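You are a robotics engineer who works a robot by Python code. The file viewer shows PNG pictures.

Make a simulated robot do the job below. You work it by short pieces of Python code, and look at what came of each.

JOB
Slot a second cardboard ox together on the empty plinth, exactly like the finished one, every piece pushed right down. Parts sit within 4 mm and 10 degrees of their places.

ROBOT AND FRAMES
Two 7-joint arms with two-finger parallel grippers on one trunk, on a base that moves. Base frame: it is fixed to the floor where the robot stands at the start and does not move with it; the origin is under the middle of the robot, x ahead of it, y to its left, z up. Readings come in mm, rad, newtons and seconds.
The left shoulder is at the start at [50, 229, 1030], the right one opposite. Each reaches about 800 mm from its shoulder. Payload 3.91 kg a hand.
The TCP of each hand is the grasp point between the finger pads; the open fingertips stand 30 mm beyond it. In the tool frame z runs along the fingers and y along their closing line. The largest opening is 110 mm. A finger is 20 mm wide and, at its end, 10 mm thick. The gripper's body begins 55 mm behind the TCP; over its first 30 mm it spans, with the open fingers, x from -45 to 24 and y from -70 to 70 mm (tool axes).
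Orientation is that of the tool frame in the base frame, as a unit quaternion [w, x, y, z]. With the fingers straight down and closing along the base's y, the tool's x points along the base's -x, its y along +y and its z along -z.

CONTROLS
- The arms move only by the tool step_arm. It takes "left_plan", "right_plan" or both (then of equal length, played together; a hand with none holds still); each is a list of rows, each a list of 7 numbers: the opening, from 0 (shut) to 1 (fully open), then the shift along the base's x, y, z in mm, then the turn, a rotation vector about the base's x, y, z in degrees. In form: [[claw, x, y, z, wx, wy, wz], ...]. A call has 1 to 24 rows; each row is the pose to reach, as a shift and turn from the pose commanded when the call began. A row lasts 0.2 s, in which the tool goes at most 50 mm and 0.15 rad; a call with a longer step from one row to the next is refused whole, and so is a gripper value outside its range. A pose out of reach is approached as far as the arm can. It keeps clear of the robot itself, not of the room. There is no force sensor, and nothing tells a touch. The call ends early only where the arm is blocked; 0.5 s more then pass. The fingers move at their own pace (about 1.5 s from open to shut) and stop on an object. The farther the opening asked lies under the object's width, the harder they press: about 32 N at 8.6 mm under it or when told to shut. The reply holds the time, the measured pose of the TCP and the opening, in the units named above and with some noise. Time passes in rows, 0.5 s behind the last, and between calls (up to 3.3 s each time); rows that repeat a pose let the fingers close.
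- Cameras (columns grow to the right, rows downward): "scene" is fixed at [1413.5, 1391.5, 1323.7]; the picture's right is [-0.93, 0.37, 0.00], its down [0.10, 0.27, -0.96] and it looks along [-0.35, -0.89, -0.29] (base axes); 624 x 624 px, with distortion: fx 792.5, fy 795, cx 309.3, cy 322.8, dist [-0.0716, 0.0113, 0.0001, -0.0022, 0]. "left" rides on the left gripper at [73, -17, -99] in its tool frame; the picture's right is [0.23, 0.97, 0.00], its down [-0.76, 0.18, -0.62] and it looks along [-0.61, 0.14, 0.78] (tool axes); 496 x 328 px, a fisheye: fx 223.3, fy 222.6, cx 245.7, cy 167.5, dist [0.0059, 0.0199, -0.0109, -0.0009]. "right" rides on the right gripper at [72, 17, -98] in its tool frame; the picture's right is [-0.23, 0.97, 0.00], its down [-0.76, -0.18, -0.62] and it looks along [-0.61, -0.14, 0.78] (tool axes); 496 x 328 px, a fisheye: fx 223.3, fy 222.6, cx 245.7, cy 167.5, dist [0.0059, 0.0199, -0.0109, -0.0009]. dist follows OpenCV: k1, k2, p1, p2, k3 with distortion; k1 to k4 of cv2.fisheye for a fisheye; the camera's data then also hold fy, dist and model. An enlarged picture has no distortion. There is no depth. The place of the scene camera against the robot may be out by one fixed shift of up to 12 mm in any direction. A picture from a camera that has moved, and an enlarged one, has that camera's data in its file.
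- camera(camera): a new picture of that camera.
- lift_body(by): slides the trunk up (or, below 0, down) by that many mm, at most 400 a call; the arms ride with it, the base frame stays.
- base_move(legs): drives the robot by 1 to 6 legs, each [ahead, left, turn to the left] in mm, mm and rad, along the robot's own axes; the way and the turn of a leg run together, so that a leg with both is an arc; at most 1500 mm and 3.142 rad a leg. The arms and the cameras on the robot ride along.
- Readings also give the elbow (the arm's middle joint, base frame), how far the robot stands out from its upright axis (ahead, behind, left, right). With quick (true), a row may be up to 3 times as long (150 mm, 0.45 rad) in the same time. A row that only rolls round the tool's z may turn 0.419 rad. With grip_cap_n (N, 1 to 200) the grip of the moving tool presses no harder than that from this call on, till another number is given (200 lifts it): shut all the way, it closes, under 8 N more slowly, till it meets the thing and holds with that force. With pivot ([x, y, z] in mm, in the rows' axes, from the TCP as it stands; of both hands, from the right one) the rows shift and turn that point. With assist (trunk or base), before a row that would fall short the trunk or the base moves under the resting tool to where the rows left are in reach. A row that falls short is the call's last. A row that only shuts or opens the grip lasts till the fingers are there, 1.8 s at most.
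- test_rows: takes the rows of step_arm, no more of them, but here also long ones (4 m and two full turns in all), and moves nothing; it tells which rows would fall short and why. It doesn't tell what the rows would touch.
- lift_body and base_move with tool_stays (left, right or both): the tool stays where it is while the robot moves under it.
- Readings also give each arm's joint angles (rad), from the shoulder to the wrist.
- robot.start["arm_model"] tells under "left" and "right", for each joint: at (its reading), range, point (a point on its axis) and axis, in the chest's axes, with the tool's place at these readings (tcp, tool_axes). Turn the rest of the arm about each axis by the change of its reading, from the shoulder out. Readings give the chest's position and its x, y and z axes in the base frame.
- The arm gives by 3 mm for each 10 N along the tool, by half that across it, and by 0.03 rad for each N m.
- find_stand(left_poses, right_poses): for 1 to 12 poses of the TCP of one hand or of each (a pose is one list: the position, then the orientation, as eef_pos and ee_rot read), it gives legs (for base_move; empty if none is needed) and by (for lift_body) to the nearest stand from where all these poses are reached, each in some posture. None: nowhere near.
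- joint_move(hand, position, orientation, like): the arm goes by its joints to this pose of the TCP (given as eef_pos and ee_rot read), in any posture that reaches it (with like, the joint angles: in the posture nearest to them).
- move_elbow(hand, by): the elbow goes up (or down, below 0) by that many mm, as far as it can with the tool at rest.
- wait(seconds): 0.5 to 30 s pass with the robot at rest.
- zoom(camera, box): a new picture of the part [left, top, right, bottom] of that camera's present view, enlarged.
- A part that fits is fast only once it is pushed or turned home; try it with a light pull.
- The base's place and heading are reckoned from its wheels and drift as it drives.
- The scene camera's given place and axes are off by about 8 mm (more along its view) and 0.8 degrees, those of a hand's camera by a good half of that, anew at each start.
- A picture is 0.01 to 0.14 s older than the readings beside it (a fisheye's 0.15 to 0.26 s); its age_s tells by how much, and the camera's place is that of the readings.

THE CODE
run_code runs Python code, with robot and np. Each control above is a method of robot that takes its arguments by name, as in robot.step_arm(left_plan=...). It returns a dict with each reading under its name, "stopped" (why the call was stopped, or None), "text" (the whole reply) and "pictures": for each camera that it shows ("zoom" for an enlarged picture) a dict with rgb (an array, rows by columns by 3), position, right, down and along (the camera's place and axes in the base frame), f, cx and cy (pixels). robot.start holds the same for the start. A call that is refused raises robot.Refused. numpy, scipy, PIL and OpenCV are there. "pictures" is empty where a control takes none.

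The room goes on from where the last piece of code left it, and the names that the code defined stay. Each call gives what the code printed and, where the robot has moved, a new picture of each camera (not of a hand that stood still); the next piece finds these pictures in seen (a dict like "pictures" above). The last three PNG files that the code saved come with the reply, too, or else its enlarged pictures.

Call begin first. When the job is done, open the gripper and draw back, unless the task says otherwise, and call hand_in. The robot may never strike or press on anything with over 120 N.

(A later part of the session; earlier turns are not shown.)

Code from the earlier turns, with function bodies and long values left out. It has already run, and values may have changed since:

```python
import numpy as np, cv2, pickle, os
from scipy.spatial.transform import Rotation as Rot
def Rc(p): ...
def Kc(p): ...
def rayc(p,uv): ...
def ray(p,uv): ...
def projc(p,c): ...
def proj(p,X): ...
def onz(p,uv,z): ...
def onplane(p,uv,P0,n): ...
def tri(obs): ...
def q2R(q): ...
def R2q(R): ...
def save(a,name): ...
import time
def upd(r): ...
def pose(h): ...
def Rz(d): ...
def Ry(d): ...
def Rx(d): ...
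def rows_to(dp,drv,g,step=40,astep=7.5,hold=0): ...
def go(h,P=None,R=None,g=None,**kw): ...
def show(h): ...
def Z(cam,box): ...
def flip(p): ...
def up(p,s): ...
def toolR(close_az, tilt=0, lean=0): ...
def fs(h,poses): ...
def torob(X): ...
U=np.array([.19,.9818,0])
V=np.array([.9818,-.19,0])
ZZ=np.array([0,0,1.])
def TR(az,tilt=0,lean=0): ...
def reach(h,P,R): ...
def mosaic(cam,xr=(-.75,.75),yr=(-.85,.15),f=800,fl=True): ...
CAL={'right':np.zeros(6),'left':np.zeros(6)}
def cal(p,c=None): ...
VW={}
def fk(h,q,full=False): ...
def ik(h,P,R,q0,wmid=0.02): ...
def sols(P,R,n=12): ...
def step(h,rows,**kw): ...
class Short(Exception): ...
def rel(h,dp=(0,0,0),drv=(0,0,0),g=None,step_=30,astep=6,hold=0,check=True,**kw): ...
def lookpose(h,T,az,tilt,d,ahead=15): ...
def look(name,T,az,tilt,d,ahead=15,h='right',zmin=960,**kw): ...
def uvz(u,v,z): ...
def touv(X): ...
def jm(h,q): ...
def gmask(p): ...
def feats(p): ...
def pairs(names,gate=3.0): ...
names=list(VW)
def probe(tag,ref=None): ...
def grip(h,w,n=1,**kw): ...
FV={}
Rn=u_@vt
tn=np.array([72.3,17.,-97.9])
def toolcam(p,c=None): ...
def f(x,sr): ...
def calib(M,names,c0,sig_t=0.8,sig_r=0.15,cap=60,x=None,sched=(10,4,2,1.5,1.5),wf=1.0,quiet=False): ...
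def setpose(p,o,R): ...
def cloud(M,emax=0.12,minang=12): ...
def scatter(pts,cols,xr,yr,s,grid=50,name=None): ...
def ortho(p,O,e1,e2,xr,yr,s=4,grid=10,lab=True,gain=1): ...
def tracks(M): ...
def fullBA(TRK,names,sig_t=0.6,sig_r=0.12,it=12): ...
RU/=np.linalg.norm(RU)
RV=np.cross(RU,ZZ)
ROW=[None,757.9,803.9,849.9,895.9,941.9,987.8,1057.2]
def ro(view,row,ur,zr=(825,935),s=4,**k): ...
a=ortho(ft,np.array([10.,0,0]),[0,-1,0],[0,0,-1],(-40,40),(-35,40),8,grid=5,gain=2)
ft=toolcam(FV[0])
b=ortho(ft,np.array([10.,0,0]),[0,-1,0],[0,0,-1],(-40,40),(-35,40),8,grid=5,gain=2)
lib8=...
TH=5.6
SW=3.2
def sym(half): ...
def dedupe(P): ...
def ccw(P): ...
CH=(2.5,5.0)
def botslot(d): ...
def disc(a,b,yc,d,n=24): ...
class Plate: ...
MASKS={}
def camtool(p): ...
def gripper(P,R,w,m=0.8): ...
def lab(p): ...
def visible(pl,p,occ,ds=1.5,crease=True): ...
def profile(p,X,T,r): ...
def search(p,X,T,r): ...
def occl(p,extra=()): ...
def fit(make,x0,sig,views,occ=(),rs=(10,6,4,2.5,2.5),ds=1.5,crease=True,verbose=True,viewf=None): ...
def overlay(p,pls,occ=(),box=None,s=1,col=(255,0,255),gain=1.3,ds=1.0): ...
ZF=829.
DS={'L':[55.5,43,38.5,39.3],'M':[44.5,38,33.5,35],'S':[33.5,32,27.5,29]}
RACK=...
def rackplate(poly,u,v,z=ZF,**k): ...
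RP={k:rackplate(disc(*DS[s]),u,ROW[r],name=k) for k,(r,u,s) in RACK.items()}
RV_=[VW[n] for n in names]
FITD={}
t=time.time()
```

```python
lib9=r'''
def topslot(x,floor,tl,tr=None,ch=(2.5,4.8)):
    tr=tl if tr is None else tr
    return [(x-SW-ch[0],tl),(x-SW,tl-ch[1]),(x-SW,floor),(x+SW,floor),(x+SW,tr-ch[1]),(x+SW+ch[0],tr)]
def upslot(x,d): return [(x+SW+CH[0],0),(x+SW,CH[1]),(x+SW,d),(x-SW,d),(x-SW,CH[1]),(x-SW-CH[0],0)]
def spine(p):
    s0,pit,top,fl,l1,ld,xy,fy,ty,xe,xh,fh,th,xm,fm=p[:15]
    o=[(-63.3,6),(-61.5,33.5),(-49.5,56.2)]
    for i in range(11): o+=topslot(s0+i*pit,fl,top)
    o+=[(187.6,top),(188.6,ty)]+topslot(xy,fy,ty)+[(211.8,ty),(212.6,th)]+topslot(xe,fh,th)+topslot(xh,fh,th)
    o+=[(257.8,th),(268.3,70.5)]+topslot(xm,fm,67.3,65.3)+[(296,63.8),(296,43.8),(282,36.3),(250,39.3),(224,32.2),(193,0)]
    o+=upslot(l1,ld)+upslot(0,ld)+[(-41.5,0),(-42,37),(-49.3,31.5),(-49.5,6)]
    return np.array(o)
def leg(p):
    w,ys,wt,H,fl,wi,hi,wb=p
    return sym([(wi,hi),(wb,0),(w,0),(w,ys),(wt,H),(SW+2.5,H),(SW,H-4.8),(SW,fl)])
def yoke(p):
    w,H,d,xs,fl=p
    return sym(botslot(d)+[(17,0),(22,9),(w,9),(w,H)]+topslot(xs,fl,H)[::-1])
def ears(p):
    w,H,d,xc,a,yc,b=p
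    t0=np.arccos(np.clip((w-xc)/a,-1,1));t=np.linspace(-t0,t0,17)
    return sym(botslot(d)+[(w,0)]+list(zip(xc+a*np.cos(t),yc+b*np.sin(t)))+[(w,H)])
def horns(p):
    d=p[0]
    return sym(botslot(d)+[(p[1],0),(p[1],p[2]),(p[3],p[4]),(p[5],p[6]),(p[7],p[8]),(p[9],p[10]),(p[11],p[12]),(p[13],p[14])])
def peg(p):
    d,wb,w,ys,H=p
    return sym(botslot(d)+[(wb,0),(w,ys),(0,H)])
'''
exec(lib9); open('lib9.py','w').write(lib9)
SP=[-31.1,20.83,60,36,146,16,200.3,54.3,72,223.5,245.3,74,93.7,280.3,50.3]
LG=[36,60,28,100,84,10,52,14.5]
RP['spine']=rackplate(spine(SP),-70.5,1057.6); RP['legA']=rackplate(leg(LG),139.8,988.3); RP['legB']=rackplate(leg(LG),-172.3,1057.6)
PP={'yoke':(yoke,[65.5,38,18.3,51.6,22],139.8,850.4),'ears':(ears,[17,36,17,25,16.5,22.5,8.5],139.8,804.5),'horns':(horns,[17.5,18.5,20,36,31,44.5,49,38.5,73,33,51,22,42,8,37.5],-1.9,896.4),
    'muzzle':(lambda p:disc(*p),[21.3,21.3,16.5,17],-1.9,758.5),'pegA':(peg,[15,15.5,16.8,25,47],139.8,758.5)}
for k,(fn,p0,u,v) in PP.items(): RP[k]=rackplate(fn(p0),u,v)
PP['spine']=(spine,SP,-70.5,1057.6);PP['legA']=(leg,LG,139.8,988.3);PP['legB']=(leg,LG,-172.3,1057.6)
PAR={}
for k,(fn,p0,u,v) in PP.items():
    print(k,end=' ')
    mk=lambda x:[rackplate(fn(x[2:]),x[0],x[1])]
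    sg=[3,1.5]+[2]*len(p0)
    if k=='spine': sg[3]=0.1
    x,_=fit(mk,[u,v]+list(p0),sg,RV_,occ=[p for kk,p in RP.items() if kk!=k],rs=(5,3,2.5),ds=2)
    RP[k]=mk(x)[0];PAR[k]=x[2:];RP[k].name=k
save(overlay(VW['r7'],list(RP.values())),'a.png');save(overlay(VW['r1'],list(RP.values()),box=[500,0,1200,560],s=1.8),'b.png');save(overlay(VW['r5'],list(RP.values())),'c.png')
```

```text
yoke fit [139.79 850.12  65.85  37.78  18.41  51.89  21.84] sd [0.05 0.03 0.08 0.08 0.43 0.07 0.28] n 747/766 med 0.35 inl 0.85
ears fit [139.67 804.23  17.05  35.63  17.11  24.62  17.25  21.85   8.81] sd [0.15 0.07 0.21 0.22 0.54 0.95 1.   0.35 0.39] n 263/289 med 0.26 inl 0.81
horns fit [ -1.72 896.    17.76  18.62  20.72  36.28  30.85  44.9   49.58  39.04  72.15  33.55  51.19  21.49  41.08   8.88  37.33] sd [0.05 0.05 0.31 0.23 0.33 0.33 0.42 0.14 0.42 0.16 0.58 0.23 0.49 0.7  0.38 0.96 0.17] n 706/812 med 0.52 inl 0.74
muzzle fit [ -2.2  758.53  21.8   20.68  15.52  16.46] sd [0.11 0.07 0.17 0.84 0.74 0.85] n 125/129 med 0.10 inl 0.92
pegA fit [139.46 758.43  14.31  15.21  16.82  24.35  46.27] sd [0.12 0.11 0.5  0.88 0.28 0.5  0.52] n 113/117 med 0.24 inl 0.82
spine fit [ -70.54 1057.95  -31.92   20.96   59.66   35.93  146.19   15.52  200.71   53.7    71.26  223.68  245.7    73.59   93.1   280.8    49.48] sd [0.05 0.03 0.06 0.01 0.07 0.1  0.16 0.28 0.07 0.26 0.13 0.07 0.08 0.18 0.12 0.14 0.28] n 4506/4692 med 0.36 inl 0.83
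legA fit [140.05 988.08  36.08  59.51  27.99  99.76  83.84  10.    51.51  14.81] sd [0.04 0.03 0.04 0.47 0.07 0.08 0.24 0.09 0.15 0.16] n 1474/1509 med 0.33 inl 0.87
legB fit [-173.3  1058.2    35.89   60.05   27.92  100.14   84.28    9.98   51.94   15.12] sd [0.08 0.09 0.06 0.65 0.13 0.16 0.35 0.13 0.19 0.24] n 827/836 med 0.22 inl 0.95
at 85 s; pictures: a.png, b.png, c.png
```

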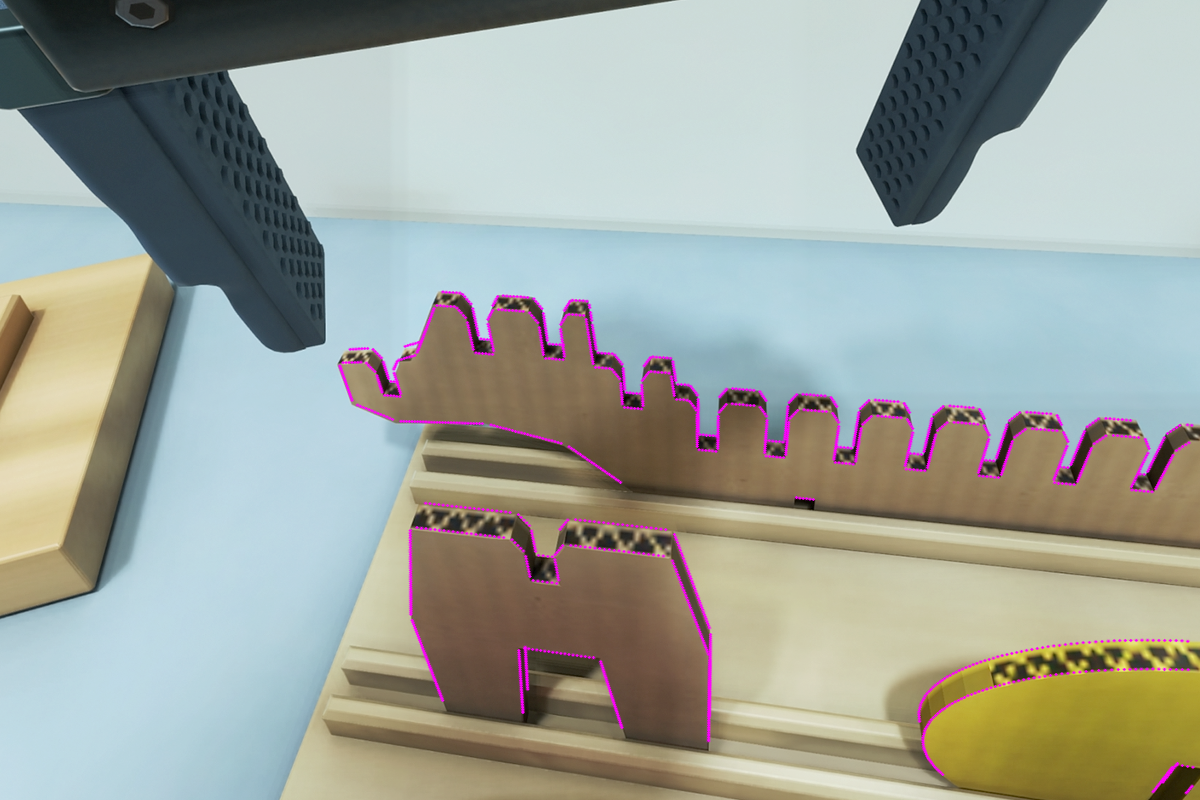

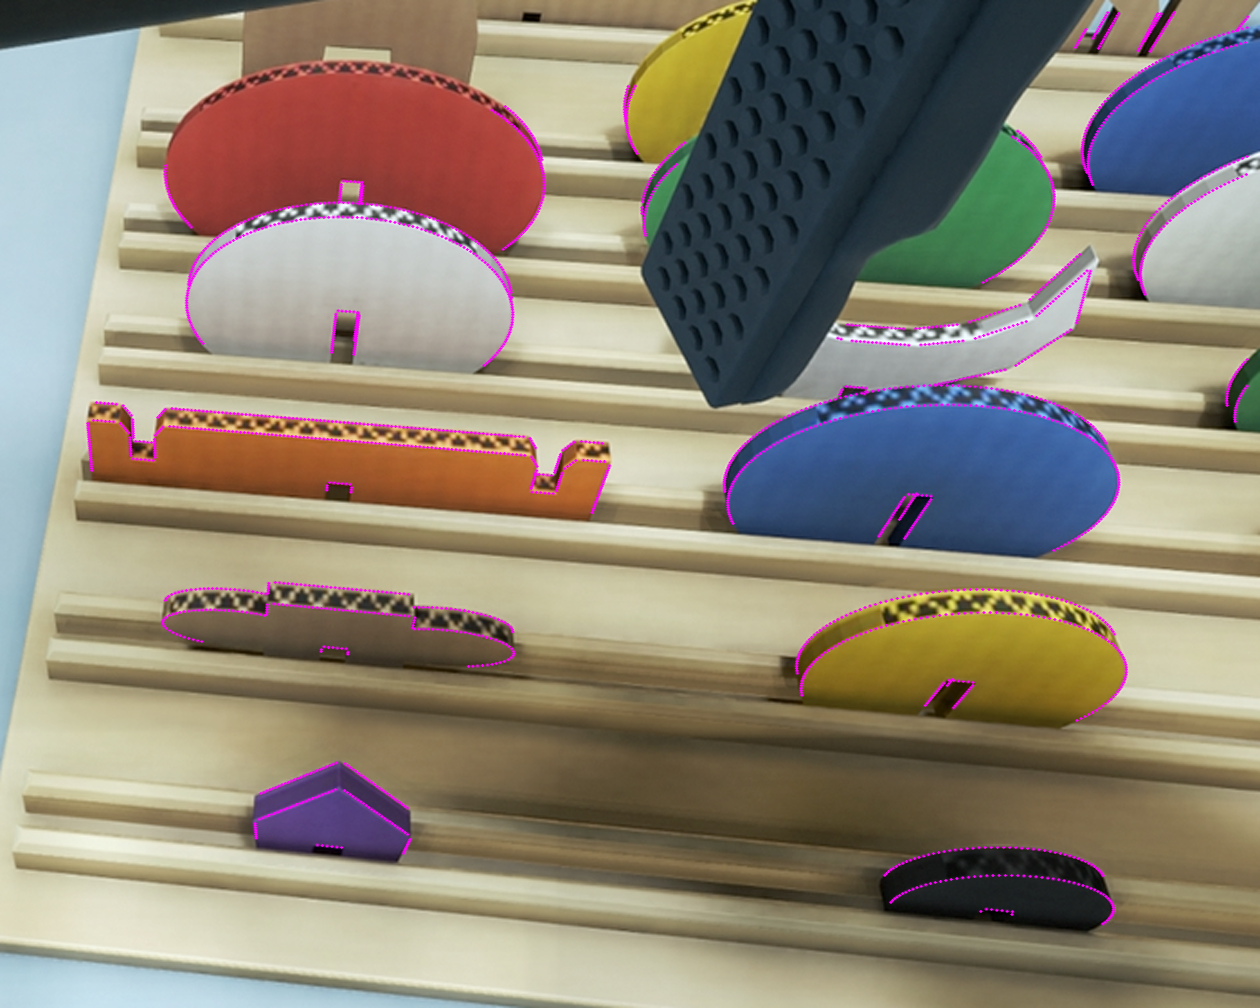

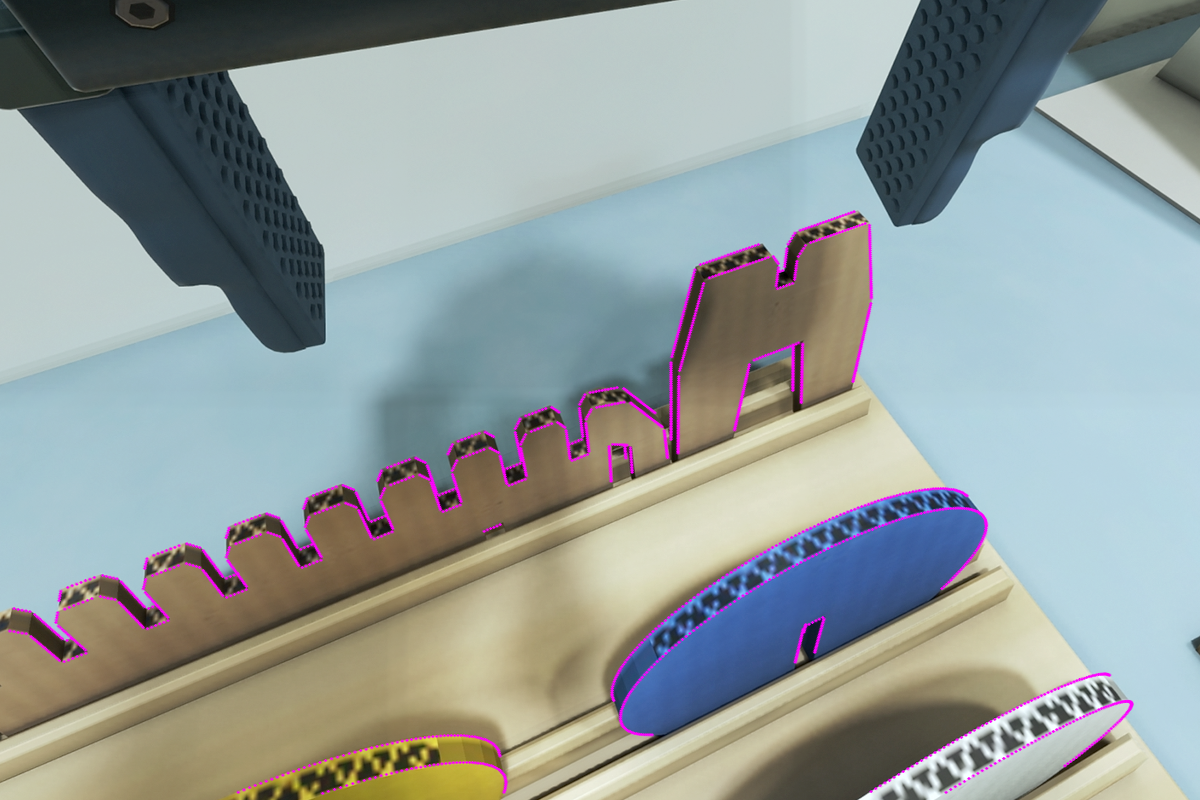

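```python
SP=PAR['spine'].copy(); SPpoly=spine(np.r_[SP[:4],146.7-0.48,SP[5:]])
SPpoly[:,0]+=0.48
m=(abs(SPpoly[:,0]-0.48)<6.5)&(SPpoly[:,1]<17); SPpoly[m,0]-=0.48
RP['spine']=rackplate(SPpoly,-71.02,1057.95,name='spine')
LG=[36,59.8,28,99.9,84,10,51.7,15]
DS={'L':[55.8,44.05,37.1,39.0],'M':[44.8,38.9,32.3,34.2],'S':[33.8,32.7,26.6,28.4]}
POLY={'spine':SPpoly,'legA':leg(LG),'legB':leg(LG),'yoke':yoke(PAR['yoke']),'ears':ears(PAR['ears']),'horns':horns(PAR['horns']),'muzzle':disc(*PAR['muzzle']),'pegA':peg(PAR['pegA']),'pegB':peg(PAR['pegA'])}
for k in RACK: POLY[k]=disc(*DS[k[-1]])
RP['pegB']=rackplate(POLY['pegB'],-143.5,758.5,name='pegB')
for k in RACK: RP[k]=rackplate(POLY[k],{-142:-143.5}.get(int(RACK[k][1]),-143.5 if RACK[k][1]<-100 else (-1.9 if RACK[k][1]<50 else 139.85)),[0,758.5,804.5,850.4,896.4,942.2,988.3][RACK[k][0]],name=k)
ORDER=['yellowS','whiteM','blueM','greenM','yellowL','redL','whiteL','blueL','greenL','yellowM','redS']
ZS=84-15.7
SLOT={'legB':(0,0),'legA':(146.7,0)}
for i,k in enumerate(ORDER): SLOT[k]=(SP[0]+.48+i*SP[1],ZS+SP[3]-DS[k[-1]][3])
SLOT['yoke']=(SP[6]+.48,ZS+SP[7]-PAR['yoke'][2]);SLOT['ears']=(SP[9]+.48,ZS+SP[11]-PAR['ears'][2]);SLOT['horns']=(SP[10]+.48,ZS+SP[11]-PAR['horns'][0]);SLOT['muzzle']=(SP[13]+.48,ZS+SP[14]-PAR['muzzle'][3])
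print({k:np.round(v,1).tolist() for k,v in SLOT.items()})
def frame(x):
    a=np.radians(x[3]);A=np.array([np.cos(a),np.sin(a),0]);Lw=np.cross(A,ZZ)
    if len(x)>4:
        Rr=Rot.from_rotvec(np.radians(x[4])*A+np.radians(x[5])*Lw).as_matrix(); return np.array(x[:3]),Rr@A,Rr@Lw,Rr@ZZ
    return np.array(x[:3]),A,Lw,ZZ
def oxpart(k,F):
    O,A,Lw,Zu=F
    if k=='spine': return Plate(POLY[k],O+Zu*ZS,A,Zu,name=k)
    if k in('pegA','pegB'):
        return Plate(POLY[k],O+A*SLOT['yoke'][0]+Lw*(51.9 if k=='pegA' else -51.9)+Zu*(SLOT['yoke'][1]+PAR['yoke'][4]-PAR['pegA'][0]),A,Zu,name=k)
    return Plate(POLY[k],O+A*SLOT[k][0]+Zu*SLOT[k][1],Lw,Zu,name=k,ymin=17 if k[:3]=='leg' else -1e9)
ALL=['legB','legA','spine']+ORDER+['yoke','ears','muzzle','horns','pegA','pegB']
X1,e=tri([(VW['o1'],(655,686)),(VW['o3'],(318,474))]);X2,e2=tri([(VW['o1'],(668,150)),(VW['o3'],(819,166))]);print(X1,e,X2,e2)
A=(X2-X1)*[1,1,0];az=np.degrees(np.arctan2(A[1],A[0]));A/=np.linalg.norm(A)
x0=np.r_[(X1+A*38)[:2],849.3,az];print(x0)
OV=[VW[k] for k in('o1','o2','o3')]
xo,_=fit(lambda x:[oxpart(k,frame(x)) for k in ALL],x0,[3,3,3,1],OV,rs=(10,6,4,3),ds=3)
save(overlay(VW['o3'],[oxpart(k,frame(xo)) for k in ALL]),'a.png');save(overlay(VW['o2'],[oxpart(k,frame(xo)) for k in ALL]),'b.png')
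```

```text
{'legB': [0, 0], 'legA': [146.7, 0.0], 'yellowS': [-31.4, 75.8], 'whiteM': [-10.5, 70.0], 'blueM': [10.5, 70.0], 'greenM': [31.4, 70.0], 'yellowL': [52.4, 65.2], 'redL': [73.4, 65.2], 'whiteL': [94.3, 65.2], 'blueL': [115.3, 65.2], 'greenL': [136.2, 65.2], 'yellowM': [157.2, 70.0], 'redS': [178.2, 75.8], 'yoke': [201.2, 103.6], 'ears': [224.2, 124.8], 'horns': [246.2, 124.1], 'muzzle': [281.3, 101.3]}
[817.457 350.731 979.202] [0.06, 0.06] [805.221 580.682 990.363] [0.5, 0.5]
[815.438 388.678 849.3    93.046]
fit [815.19 388.89 850.14  93.05] sd [0.04 0.03 0.04 0.02] n 2843/3198 med 0.74 inl 0.63
at 85 s; pictures: a.png, b.png
```

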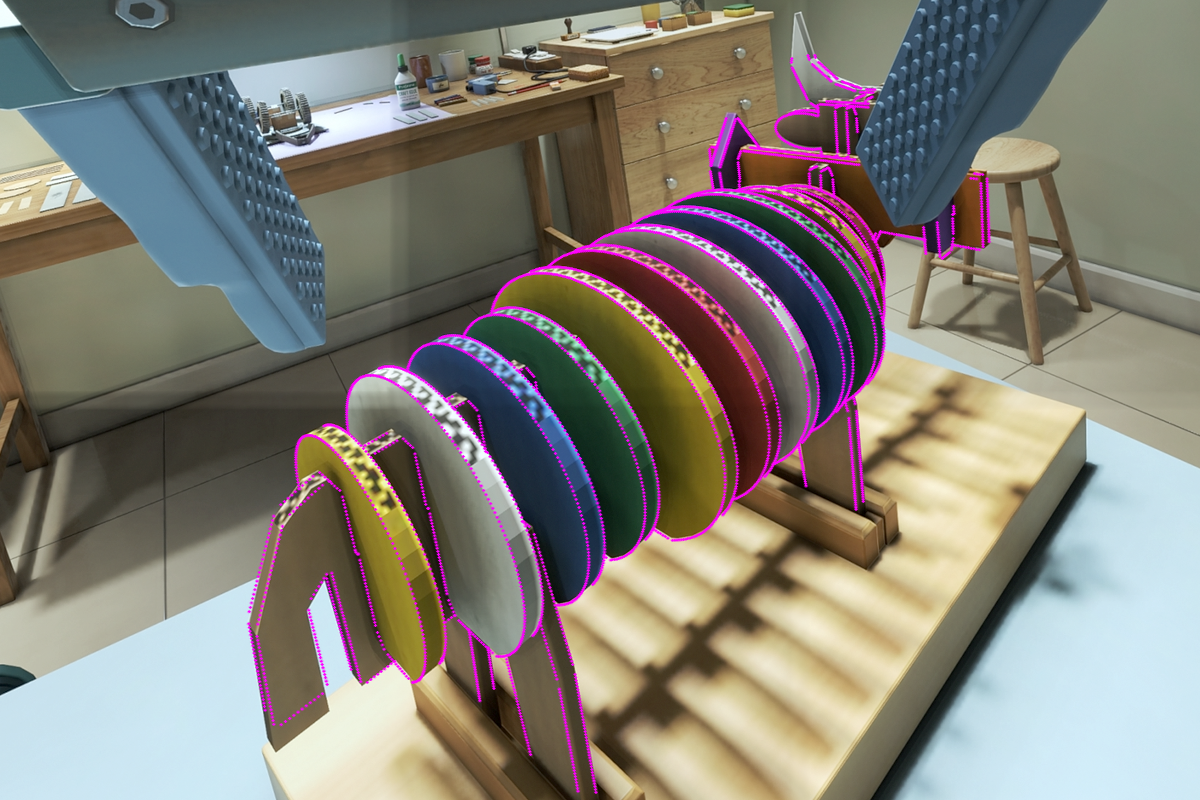

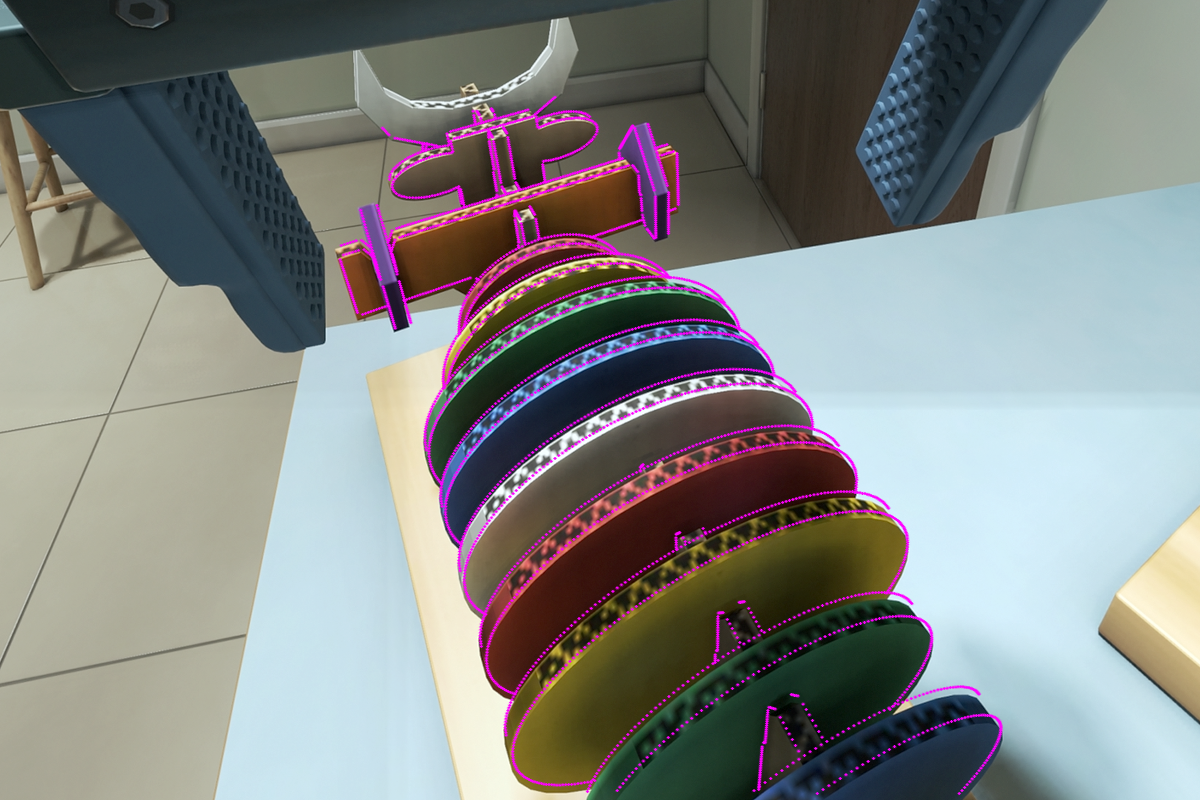

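```python
POLY['spine'][0]=(-63.5,-4); POLY['spine'][-1]=(-48.5,-4)
RP['spine']=rackplate(POLY['spine'],-71.02,1057.95,name='spine')
go('right',uvz(420,880,1090),TR(330,5))
r=upd(robot.lift_body(by=-40)); show('right')
go('right',[1080,185,1010],TR(12.5,-20),hold=2); show('right')
VW['p3']=mosaic('right'); save(VW['p3']['rgb'],'a.png')
go('right',[1050,310,1000],TR(12.5,-20),hold=2); show('right')
VW['p4']=mosaic('right'); save(VW['p4']['rgb'],'b.png')
```

```text
right [ 944.9  245.7 1050.3] x [ 0.862 -0.499 -0.083] y [-0.501 -0.866  0.006] z [-0.075  0.037 -0.997] w 110.0 q [ 0.07  1.98 -0.51  1.37 -0.98  1.28  1.48] elb [785.3, 10.7, 1320.9] chest [264.3, 48.2, 1204.0] t 88.0
right [1078.5  184.9 1009.1] x [0.918 0.201 0.343] y [ 0.214 -0.977  0.001] z [ 0.335  0.072 -0.939] w 110.0 q [ 0.18  1.88 -0.78  1.18 -1.24  0.9   0.62] elb [792.4, -3.8, 1288.5] chest [264.3, 48.3, 1203.9] t 90.5
right [1050.5  311.6  998.7] x [0.918 0.201 0.343] y [ 0.214 -0.977  0.001] z [ 0.335  0.072 -0.939] w 110.0 q [-0.72  1.89  0.2   1.06 -1.35  0.99  0.84] elb [801.4, 76.8, 1266.5] chest [263.7, 48.0, 1204.4] t 92.1
at 92 s; pictures: scene, right, left, a.png, b.png
```

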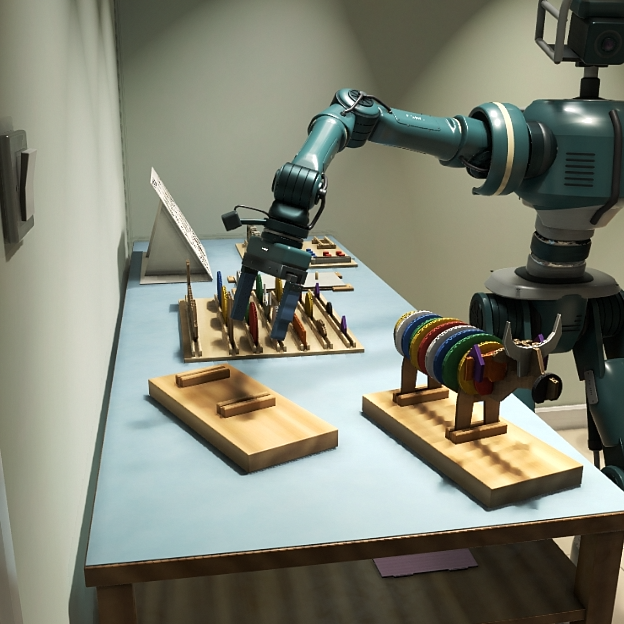

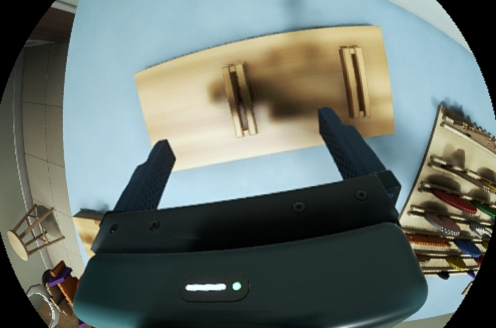

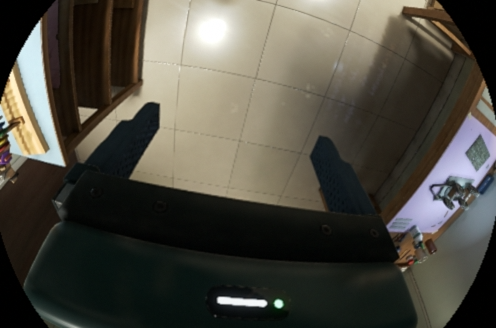

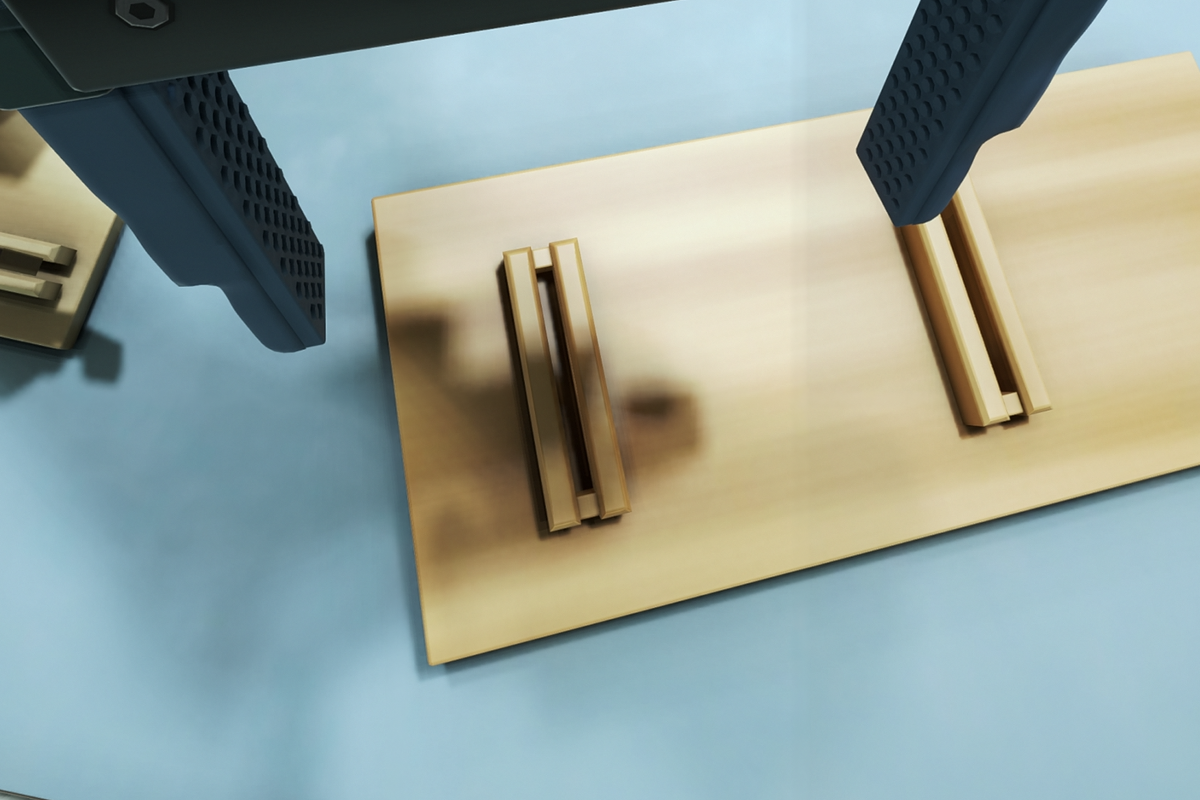

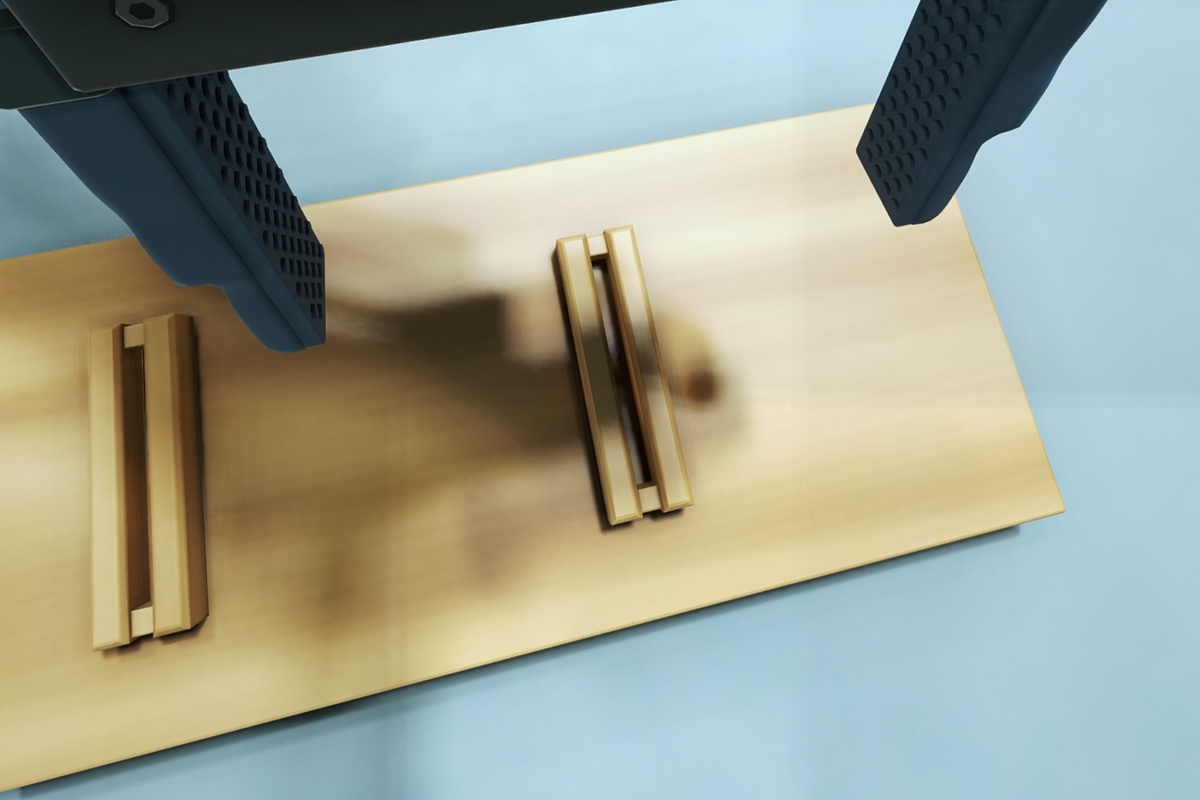

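```python
lib10=r'''
def shiftcam(p,d,c=None):
    lab(p);q=dict(p);R=Rot.from_rotvec(np.radians(d[3:6])).as_matrix() if len(d)>3 else np.eye(3)
    o=np.array(p['position']);c=o if c is None else np.array(c)
    q['position']=R@(o-c)+c+d[:3]
    for k in('right','down','along'): q[k]=R@np.array(p[k])
    return q
def fit(make,x0,sig,views,occ=(),rs=(10,6,4,2.5,2.5),ds=1.5,crease=True,verbose=True,viewf=None,xinit=None):
    x0=np.array(x0,float);x=x0.copy() if xinit is None else np.array(xinit,float);sig=np.array(sig,float)
    vf=(lambda x:views) if viewf is None else viewf
    for r in rs:
        pls=make(x);D=[]
        for i,p in enumerate(vf(x)):
            oc=occl(p,list(occ)+pls)
            for k,pl in enumerate(pls):
                S=visible(pl,p,oc,ds,crease)
                if len(S)==0: continue
                X,T=pl.pts(S);q,n,w,d=search(p,X,T,r);D.append((i,k,S,q,n,w))
        def raw(x):
            pls=make(x);vs=vf(x);return np.concatenate([((proj(vs[i],pls[k].pts(S)[0])-q)*n).sum(1) for i,k,S,q,n,w in D])
        w=np.concatenate([d[5] for d in D])
        e=raw(x);J=np.array([(raw(x+np.eye(len(x))[i]*min(sig[i],1)*0.02)-e)/(min(sig[i],1)*0.02) for i in range(len(x))]).T
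        for it in range(4):
            sc=max(0.5,r/(2+it));ww=w/(1+(e/sc)**2)**2/1.5**2
            H=J.T@(J*ww[:,None])+np.diag(1/sig**2);dx=-np.linalg.solve(H,J.T@(ww*e)+(x-x0)/sig**2);x=x+dx;e=e+J@dx
    e=raw(x);g=w>0.3
    info=dict(n=int(g.sum()),N=len(g),med=float(np.median(abs(e[g]))),inl=float(np.mean(abs(e[g])<1)),sd=np.sqrt(np.diag(np.linalg.inv(H))))
    if verbose: print('fit',x.round(2),'sd',info['sd'].round(2),'n %d/%d med %.2f inl %.2f'%(info['n'],info['N'],info['med'],info['inl']))
    return x,info
def plinth(F,p):
    O,A,Lw,Zu=F;a0,a1,hw,h,d,rl,g,ro,rh,c,si,so,sh=p
    out=[Plate([(a0,-h),(a1,-h),(a1,0),(a0,0)],O,A,Zu,t=2*hw,name='plinth')]
    for a in (0,d):
        for s in (1,-1):
            out.append(Plate(np.array([(g,0),(ro,0),(ro,rh-c),(ro-c,rh),(g+c,rh),(g,rh-c)])*[s,1],O+A*a,A,Zu,t=2*rl,name='rail'))
            out.append(Plate(np.array([(si,0),(so,0),(so,sh),(si,sh)])*[s,1],O+A*a,Lw,Zu,t=2*g,name='stop'))
    return out
'''
exec(lib10); open('lib10.py','w').write(lib10)
PV=[VW[k] for k in('p1','p2','p3','p4')]
for nm,a,b in (('near rear',(598,722),(373,200)),('far rear',(911,402),(431,665))): print(tri([(VW['p1'],a),(VW['p3'],b)]))
print(tri([(VW['p2'],(9,436)),(VW['p3'],(1191,53))]))
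PL=[-55,290,75,28,146.7,44,3.3,11.8,15,1.8,36.7,43,13]
x0=np.r_[1112.4,182.3,849.3,102.5,PL,np.zeros(24)]
F=frame(x0[:4])
for X in (tri([(VW['p1'],(911,402)),(VW['p3'],(431,665))])[0],tri([(VW['p2'],(9,436)),(VW['p3'],(1191,53))])[0]): print((X-F[0])@np.array(F[1:]).T)
save(np.hstack([overlay(VW['p3'],plinth(F,PL),box=[350,180,750,700],s=1.5),overlay(VW['p4'],plinth(F,PL),box=[450,180,850,700],s=1.5)]),'a.png')
```

```text
(array([1053.272,  112.196,  843.934]), [0.63, 0.63])
(array([1200.906,  144.439,  841.514]), [0.73, 0.73])
(array([980.153, 447.517, 842.811]), [0.17, 0.17])
[-56.12   78.214  -7.786]
[287.554 -71.709  -6.489]
at 92 s; pictures: a.png
```

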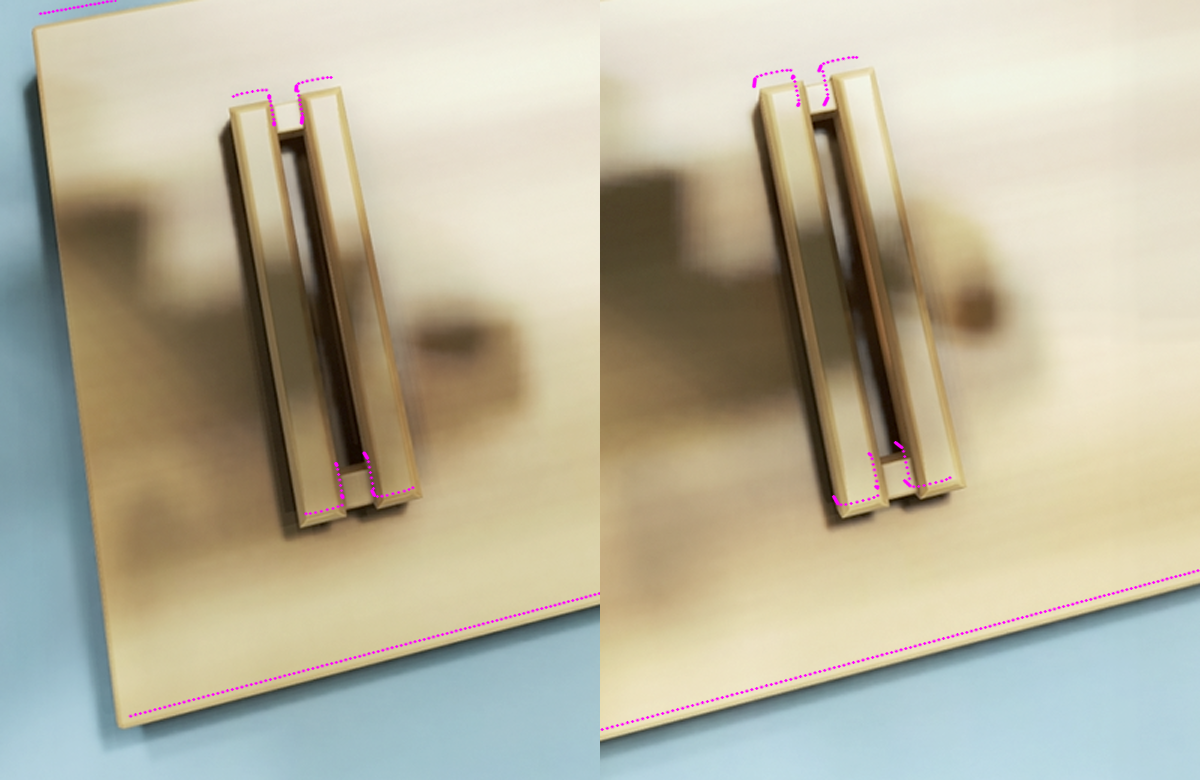

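```python
lib11=r'''
def _samples(s,o,ds=1.5,crease=True):
    P=s.poly;Q=np.roll(P,-1,0);c=s.L(o)[0];out=[]
    Ls=np.linalg.norm(Q-P,axis=1);N=np.c_[Q[:,1]-P[:,1],P[:,0]-Q[:,0]]/Ls[:,None];RIM=(N*(c[:2]-P)).sum(1)>0
    for i,(a,b) in enumerate(zip(P,Q)):
        l=Ls[i];k=max(1,int(l/ds));fr=(np.arange(k)+.5)/k
        if l>8: fr=fr[(fr*l>1)&((1-fr)*l>1)]
        rim=RIM[i]
        for side in (1,-1):
            face=side*c[2]>s.t/2
            if (face!=rim) or (crease and face and rim):
                out+=[(i,f,side) for f in fr if (a+f*(b-a))[1]>s.ymin]
        if a[1]>s.ymin and ((RIM[i]!=RIM[i-1]) or (crease and rim and N[i]@N[i-1]<0.9)):
            k=max(2,int(s.t/ds)); out+=[(i,-1,z) for z in ((np.arange(k)+.5)/k*2-1)*(1-1.2/s.t)]
    return np.array(out).reshape(-1,3)
def _pts(s,S):
    i=S[:,0].astype(int);a=s.poly[i];b=s.poly[(i+1)%len(s.poly)];th=S[:,1]<0
    X=s.W(np.c_[a+np.maximum(S[:,1:2],0)*(b-a),S[:,2]*s.t/2]);T=np.c_[b-a,np.zeros(len(a))];T[th]=[0,0,1];T=T@s.R.T
    return X,T/np.linalg.norm(T,axis=1,keepdims=True)
Plate.samples=_samples;Plate.pts=_pts
'''
exec(lib11); open('lib11.py','w').write(lib11)
PL=[-55.5,288,75,28,146.7,44,3.3,11.8,15,1.8,36.7,43,13]
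x0=np.r_[1113.5,182.6,847,102.5,PL,np.zeros(24)]
sig=np.r_[3,3,4,1,2,2,2,3,.3,1,.3,1,1,.5,1,1,1,np.tile([1.5,1.5,1.5,.2,.2,.2],4)]
vf=lambda x:[shiftcam(p,x[17+6*i:23+6*i]) for i,p in enumerate(PV)]
xi=x0.copy()
for i,p in enumerate(PV):
    d,_=fit(lambda x:plinth(frame(x0[:4]),PL),np.zeros(3),[3,3,3],[p],viewf=lambda x:[shiftcam(p,x)],rs=(16,10,6,4),ds=3); xi[17+6*i:20+6*i]=d
xp,_=fit(lambda x:plinth(frame(x[:4]),x[4:17]),x0,sig,PV,viewf=vf,rs=(6,4,3,2),ds=3,xinit=xi,verbose=False);print(_['med'],_['inl'])
print(xp[:17].round(2));print(xp[17:].reshape(-1,6).round(2))
pl=plinth(frame(xp[:4]),xp[4:17]);vs=vf(xp)
save(np.hstack([overlay(vs[2],pl,box=[350,180,750,700],s=1.5),overlay(vs[3],pl,box=[450,180,850,700],s=1.5)]),'a.png')
save(overlay(vs[1],pl,box=[280,220,1020,660],s=1.7),'b.png')
```

```text
fit [0.02 0.36 1.53] sd [0.06 0.06 0.15] n 788/981 med 0.82 inl 0.55
fit [-0.53  1.03 -0.06] sd [0.06 0.04 0.11] n 763/1079 med 0.60 inl 0.64
fit [-1.35 -0.29 -0.21] sd [0.04 0.06 0.14] n 662/799 med 0.80 inl 0.56
fit [-1.34 -0.72  0.48] sd [0.05 0.04 0.12] n 715/917 med 0.83 inl 0.56
0.25024193045152315 0.8445108927808629
[1113.69  182.54  846.04  102.35  -55.31  287.89   75.25   28.57  146.76   44.09    3.28   11.72   15.8     1.46   36.63   43.25   12.75]
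[[ 0.34  1.07  0.03 -0.1  -0.01 -0.  ]
 [ 0.15  0.54  0.47  0.11  0.21  0.04]
 [-0.33 -1.05 -0.52  0.11  0.13 -0.07]
 [-0.2  -0.54  0.16 -0.02  0.12  0.06]]
at 92 s; pictures: a.png, b.png
```

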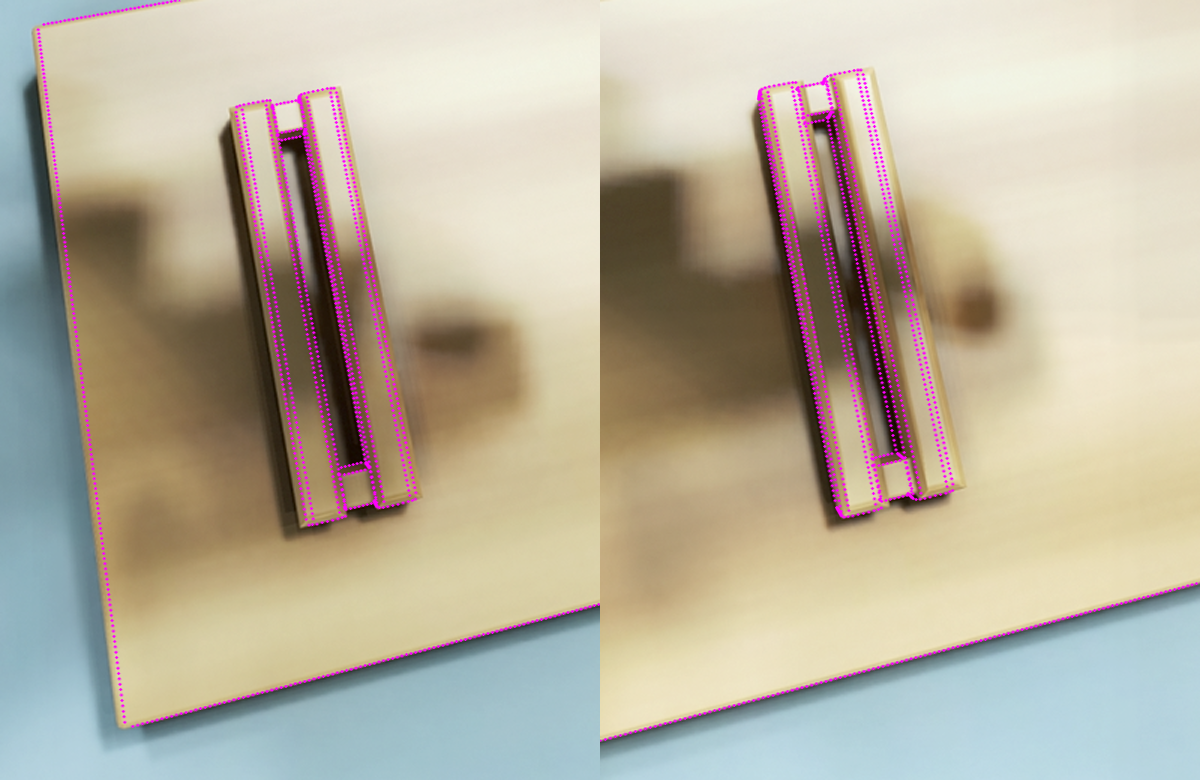

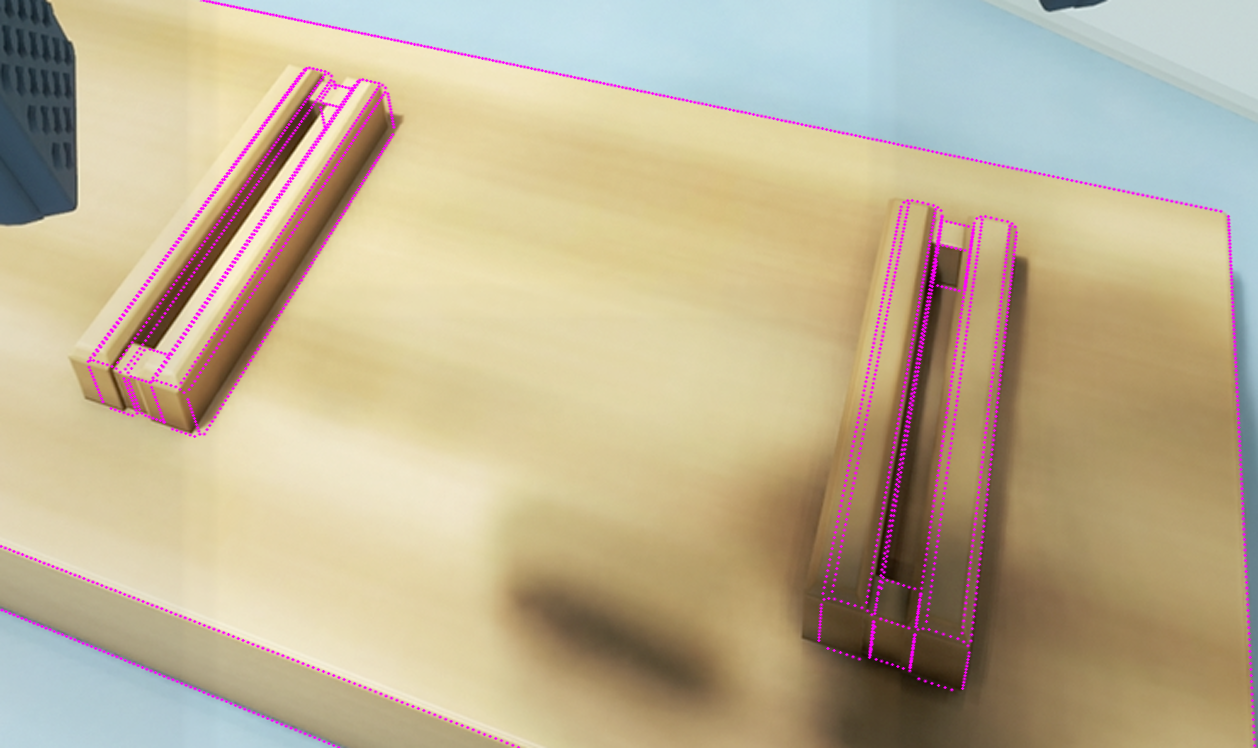

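```python
F=frame(xp[:4])
h1=mosaic('right',xr=(-.2,.1),yr=(-.55,-.1),f=1340)
h1=shiftcam(h1,xp[35:41])
a=ortho(h1,F[0]+ZZ*15.5,F[1],F[2],(128,166),(-50,50),10,grid=5)
b=ortho(vs[1],F[0]+F[2]*-44,-F[1],ZZ,(-166,-128),(-10,30),10,grid=5)
c=ortho(vs[2],F[0]+ZZ*15.5,F[1],F[2],(-19,19),(-50,50),10,grid=5)
b=np.vstack([b,np.zeros((600,380,3),np.uint8)])
save(np.hstack([a,c,b]),'a.png')
zz=up(Z('scene',[205,385,285,425]),2); save(zz['rgb'][300:950],'b.png')
```

```text
at 92 s; pictures: a.png, b.png
```

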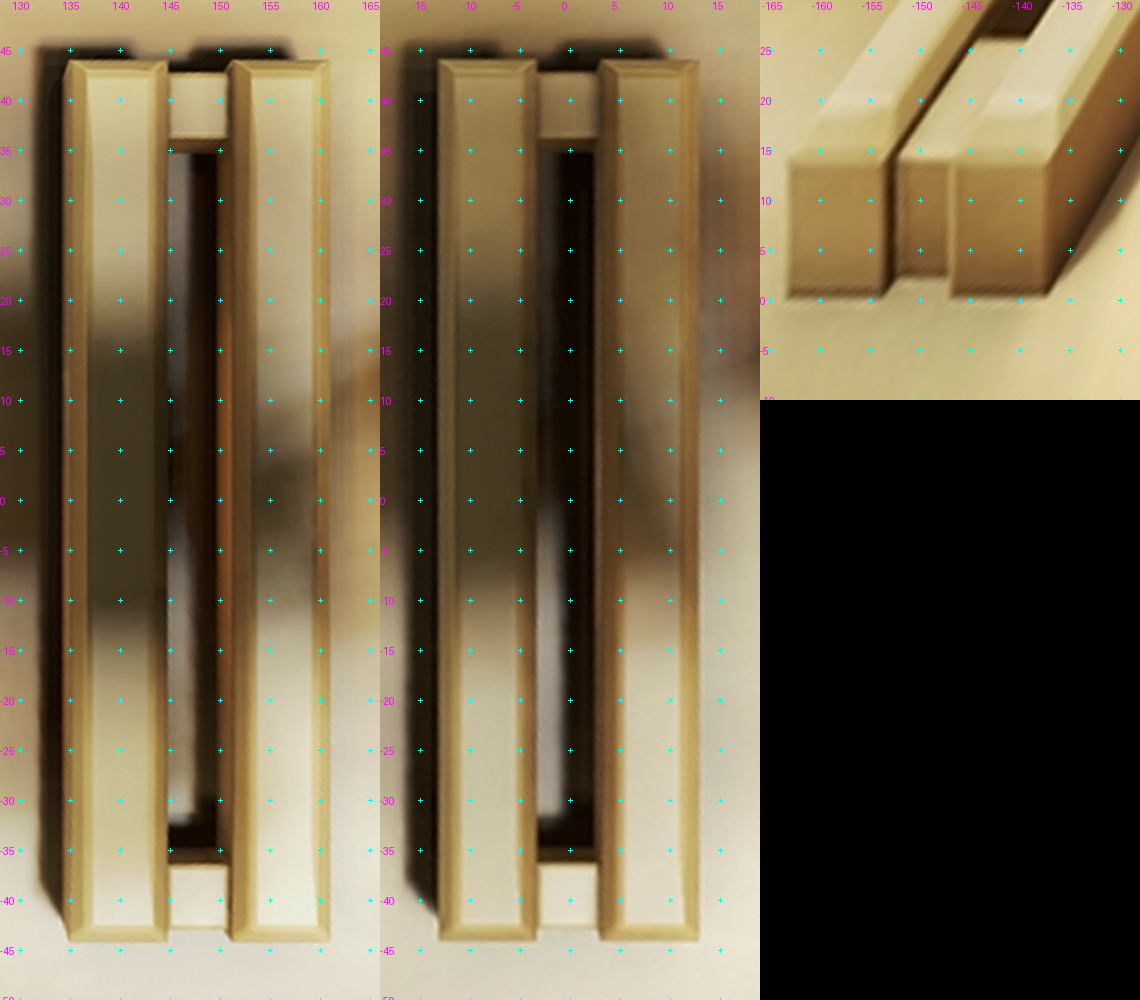

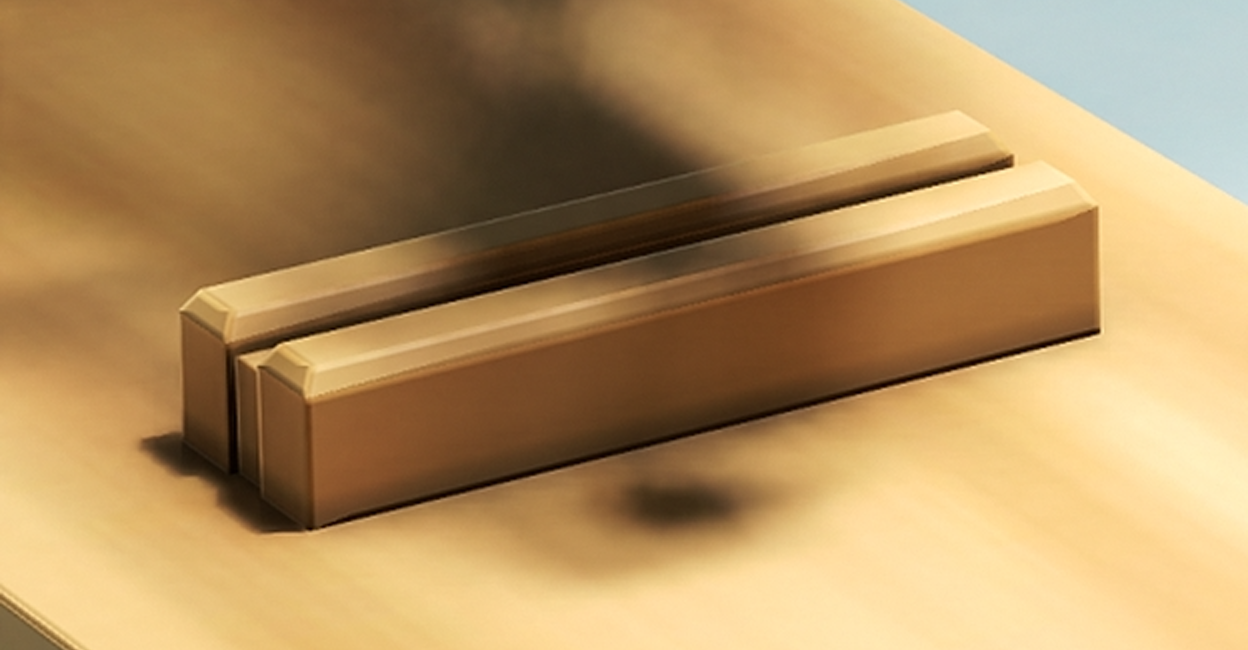

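```python
def plinth(F,p):
    O,A,Lw,Zu=F;a0,a1,hw,h,d,rl,g,ro,rh,c,si,so,sh=p
    out=[Plate([(a0,-h),(a1,-h),(a1,0),(a0,0)],O,A,Zu,t=2*hw,name='plinth')]
    for a in (0,d):
        for s in (1,-1):
            out.append(Plate(np.array([(g,0),(ro,0),(ro,rh-3),(ro-c,rh),(g+c,rh),(g,rh-3)])*[s,1],O+A*a,A,Zu,t=2*rl,name='rail',ymin=1))
            out.append(Plate(np.array([(si,0),(so,0),(so,sh),(si,sh)])*[s,1],O+A*a,Lw,Zu,t=2*g,name='stop',ymin=1))
    return out
x0=xp.copy(); x0[4:17]=[-55.5,289,75.2,28.5,147.3,44.2,3.2,13.2,16,2,36.7,43,13]; xi=x0.copy(); x0[17:]=0
sig=np.r_[3,3,4,1,2,2,2,3,1,1,.2,.3,.5,.3,1,1,1,np.tile([.8,.8,.8,.15,.15,.15],4)]
xp,_=fit(lambda x:plinth(frame(x[:4]),x[4:17]),x0,sig,PV,viewf=vf,rs=(8,6,4,3,2,2),ds=2.5,xinit=xi,verbose=False);print(_['med'],_['inl'])
print(xp[:17].round(2));print(xp[17:].reshape(-1,6).round(2))
pl=plinth(frame(xp[:4]),xp[4:17]);vs=vf(xp)
save(np.hstack([overlay(vs[2],pl,box=[350,180,750,700],s=1.5),overlay(vs[3],pl,box=[450,180,850,700],s=1.5)]),'a.png')
save(overlay(vs[1],pl,box=[280,220,1020,660],s=1.7),'b.png')
go('right',[1000,60,1120],TR(330,-10),hold=1)
SZ=[Z('scene',b) for b in ([145,340,255,450],[235,375,345,485],[385,300,495,410],[460,305,570,415],[180,255,290,365],[255,255,365,365])]
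print(tri([(SZ[0],[0,0]),(SZ[1],[0,0])]) if 0 else '')
allm=pl+[oxpart(k,frame(xo)) for k in ALL]+list(RP.values())
save(np.vstack([np.hstack([overlay(z,allm,s=0.7) for z in SZ[i:i+3]]) for i in (0,3)]),'c.png')
```

```text
0.25510336397140165 0.8386908240794857
[1113.97  183.23  845.75  102.32  -56.84  286.17   75.4    28.14  148.54   44.27    3.19   13.16   16.34    1.52   36.63   43.26   12.68]
[[ 0.52  0.13 -0.   -0.07 -0.06 -0.03]
 [ 0.21 -0.18 -0.24  0.12  0.08  0.02]
 [-0.28 -0.4  -0.2   0.14  0.09 -0.09]
 [-0.47  0.4   0.45 -0.02  0.02  0.03]]
at 95 s; pictures: scene, right, a.png, b.png, c.png
```

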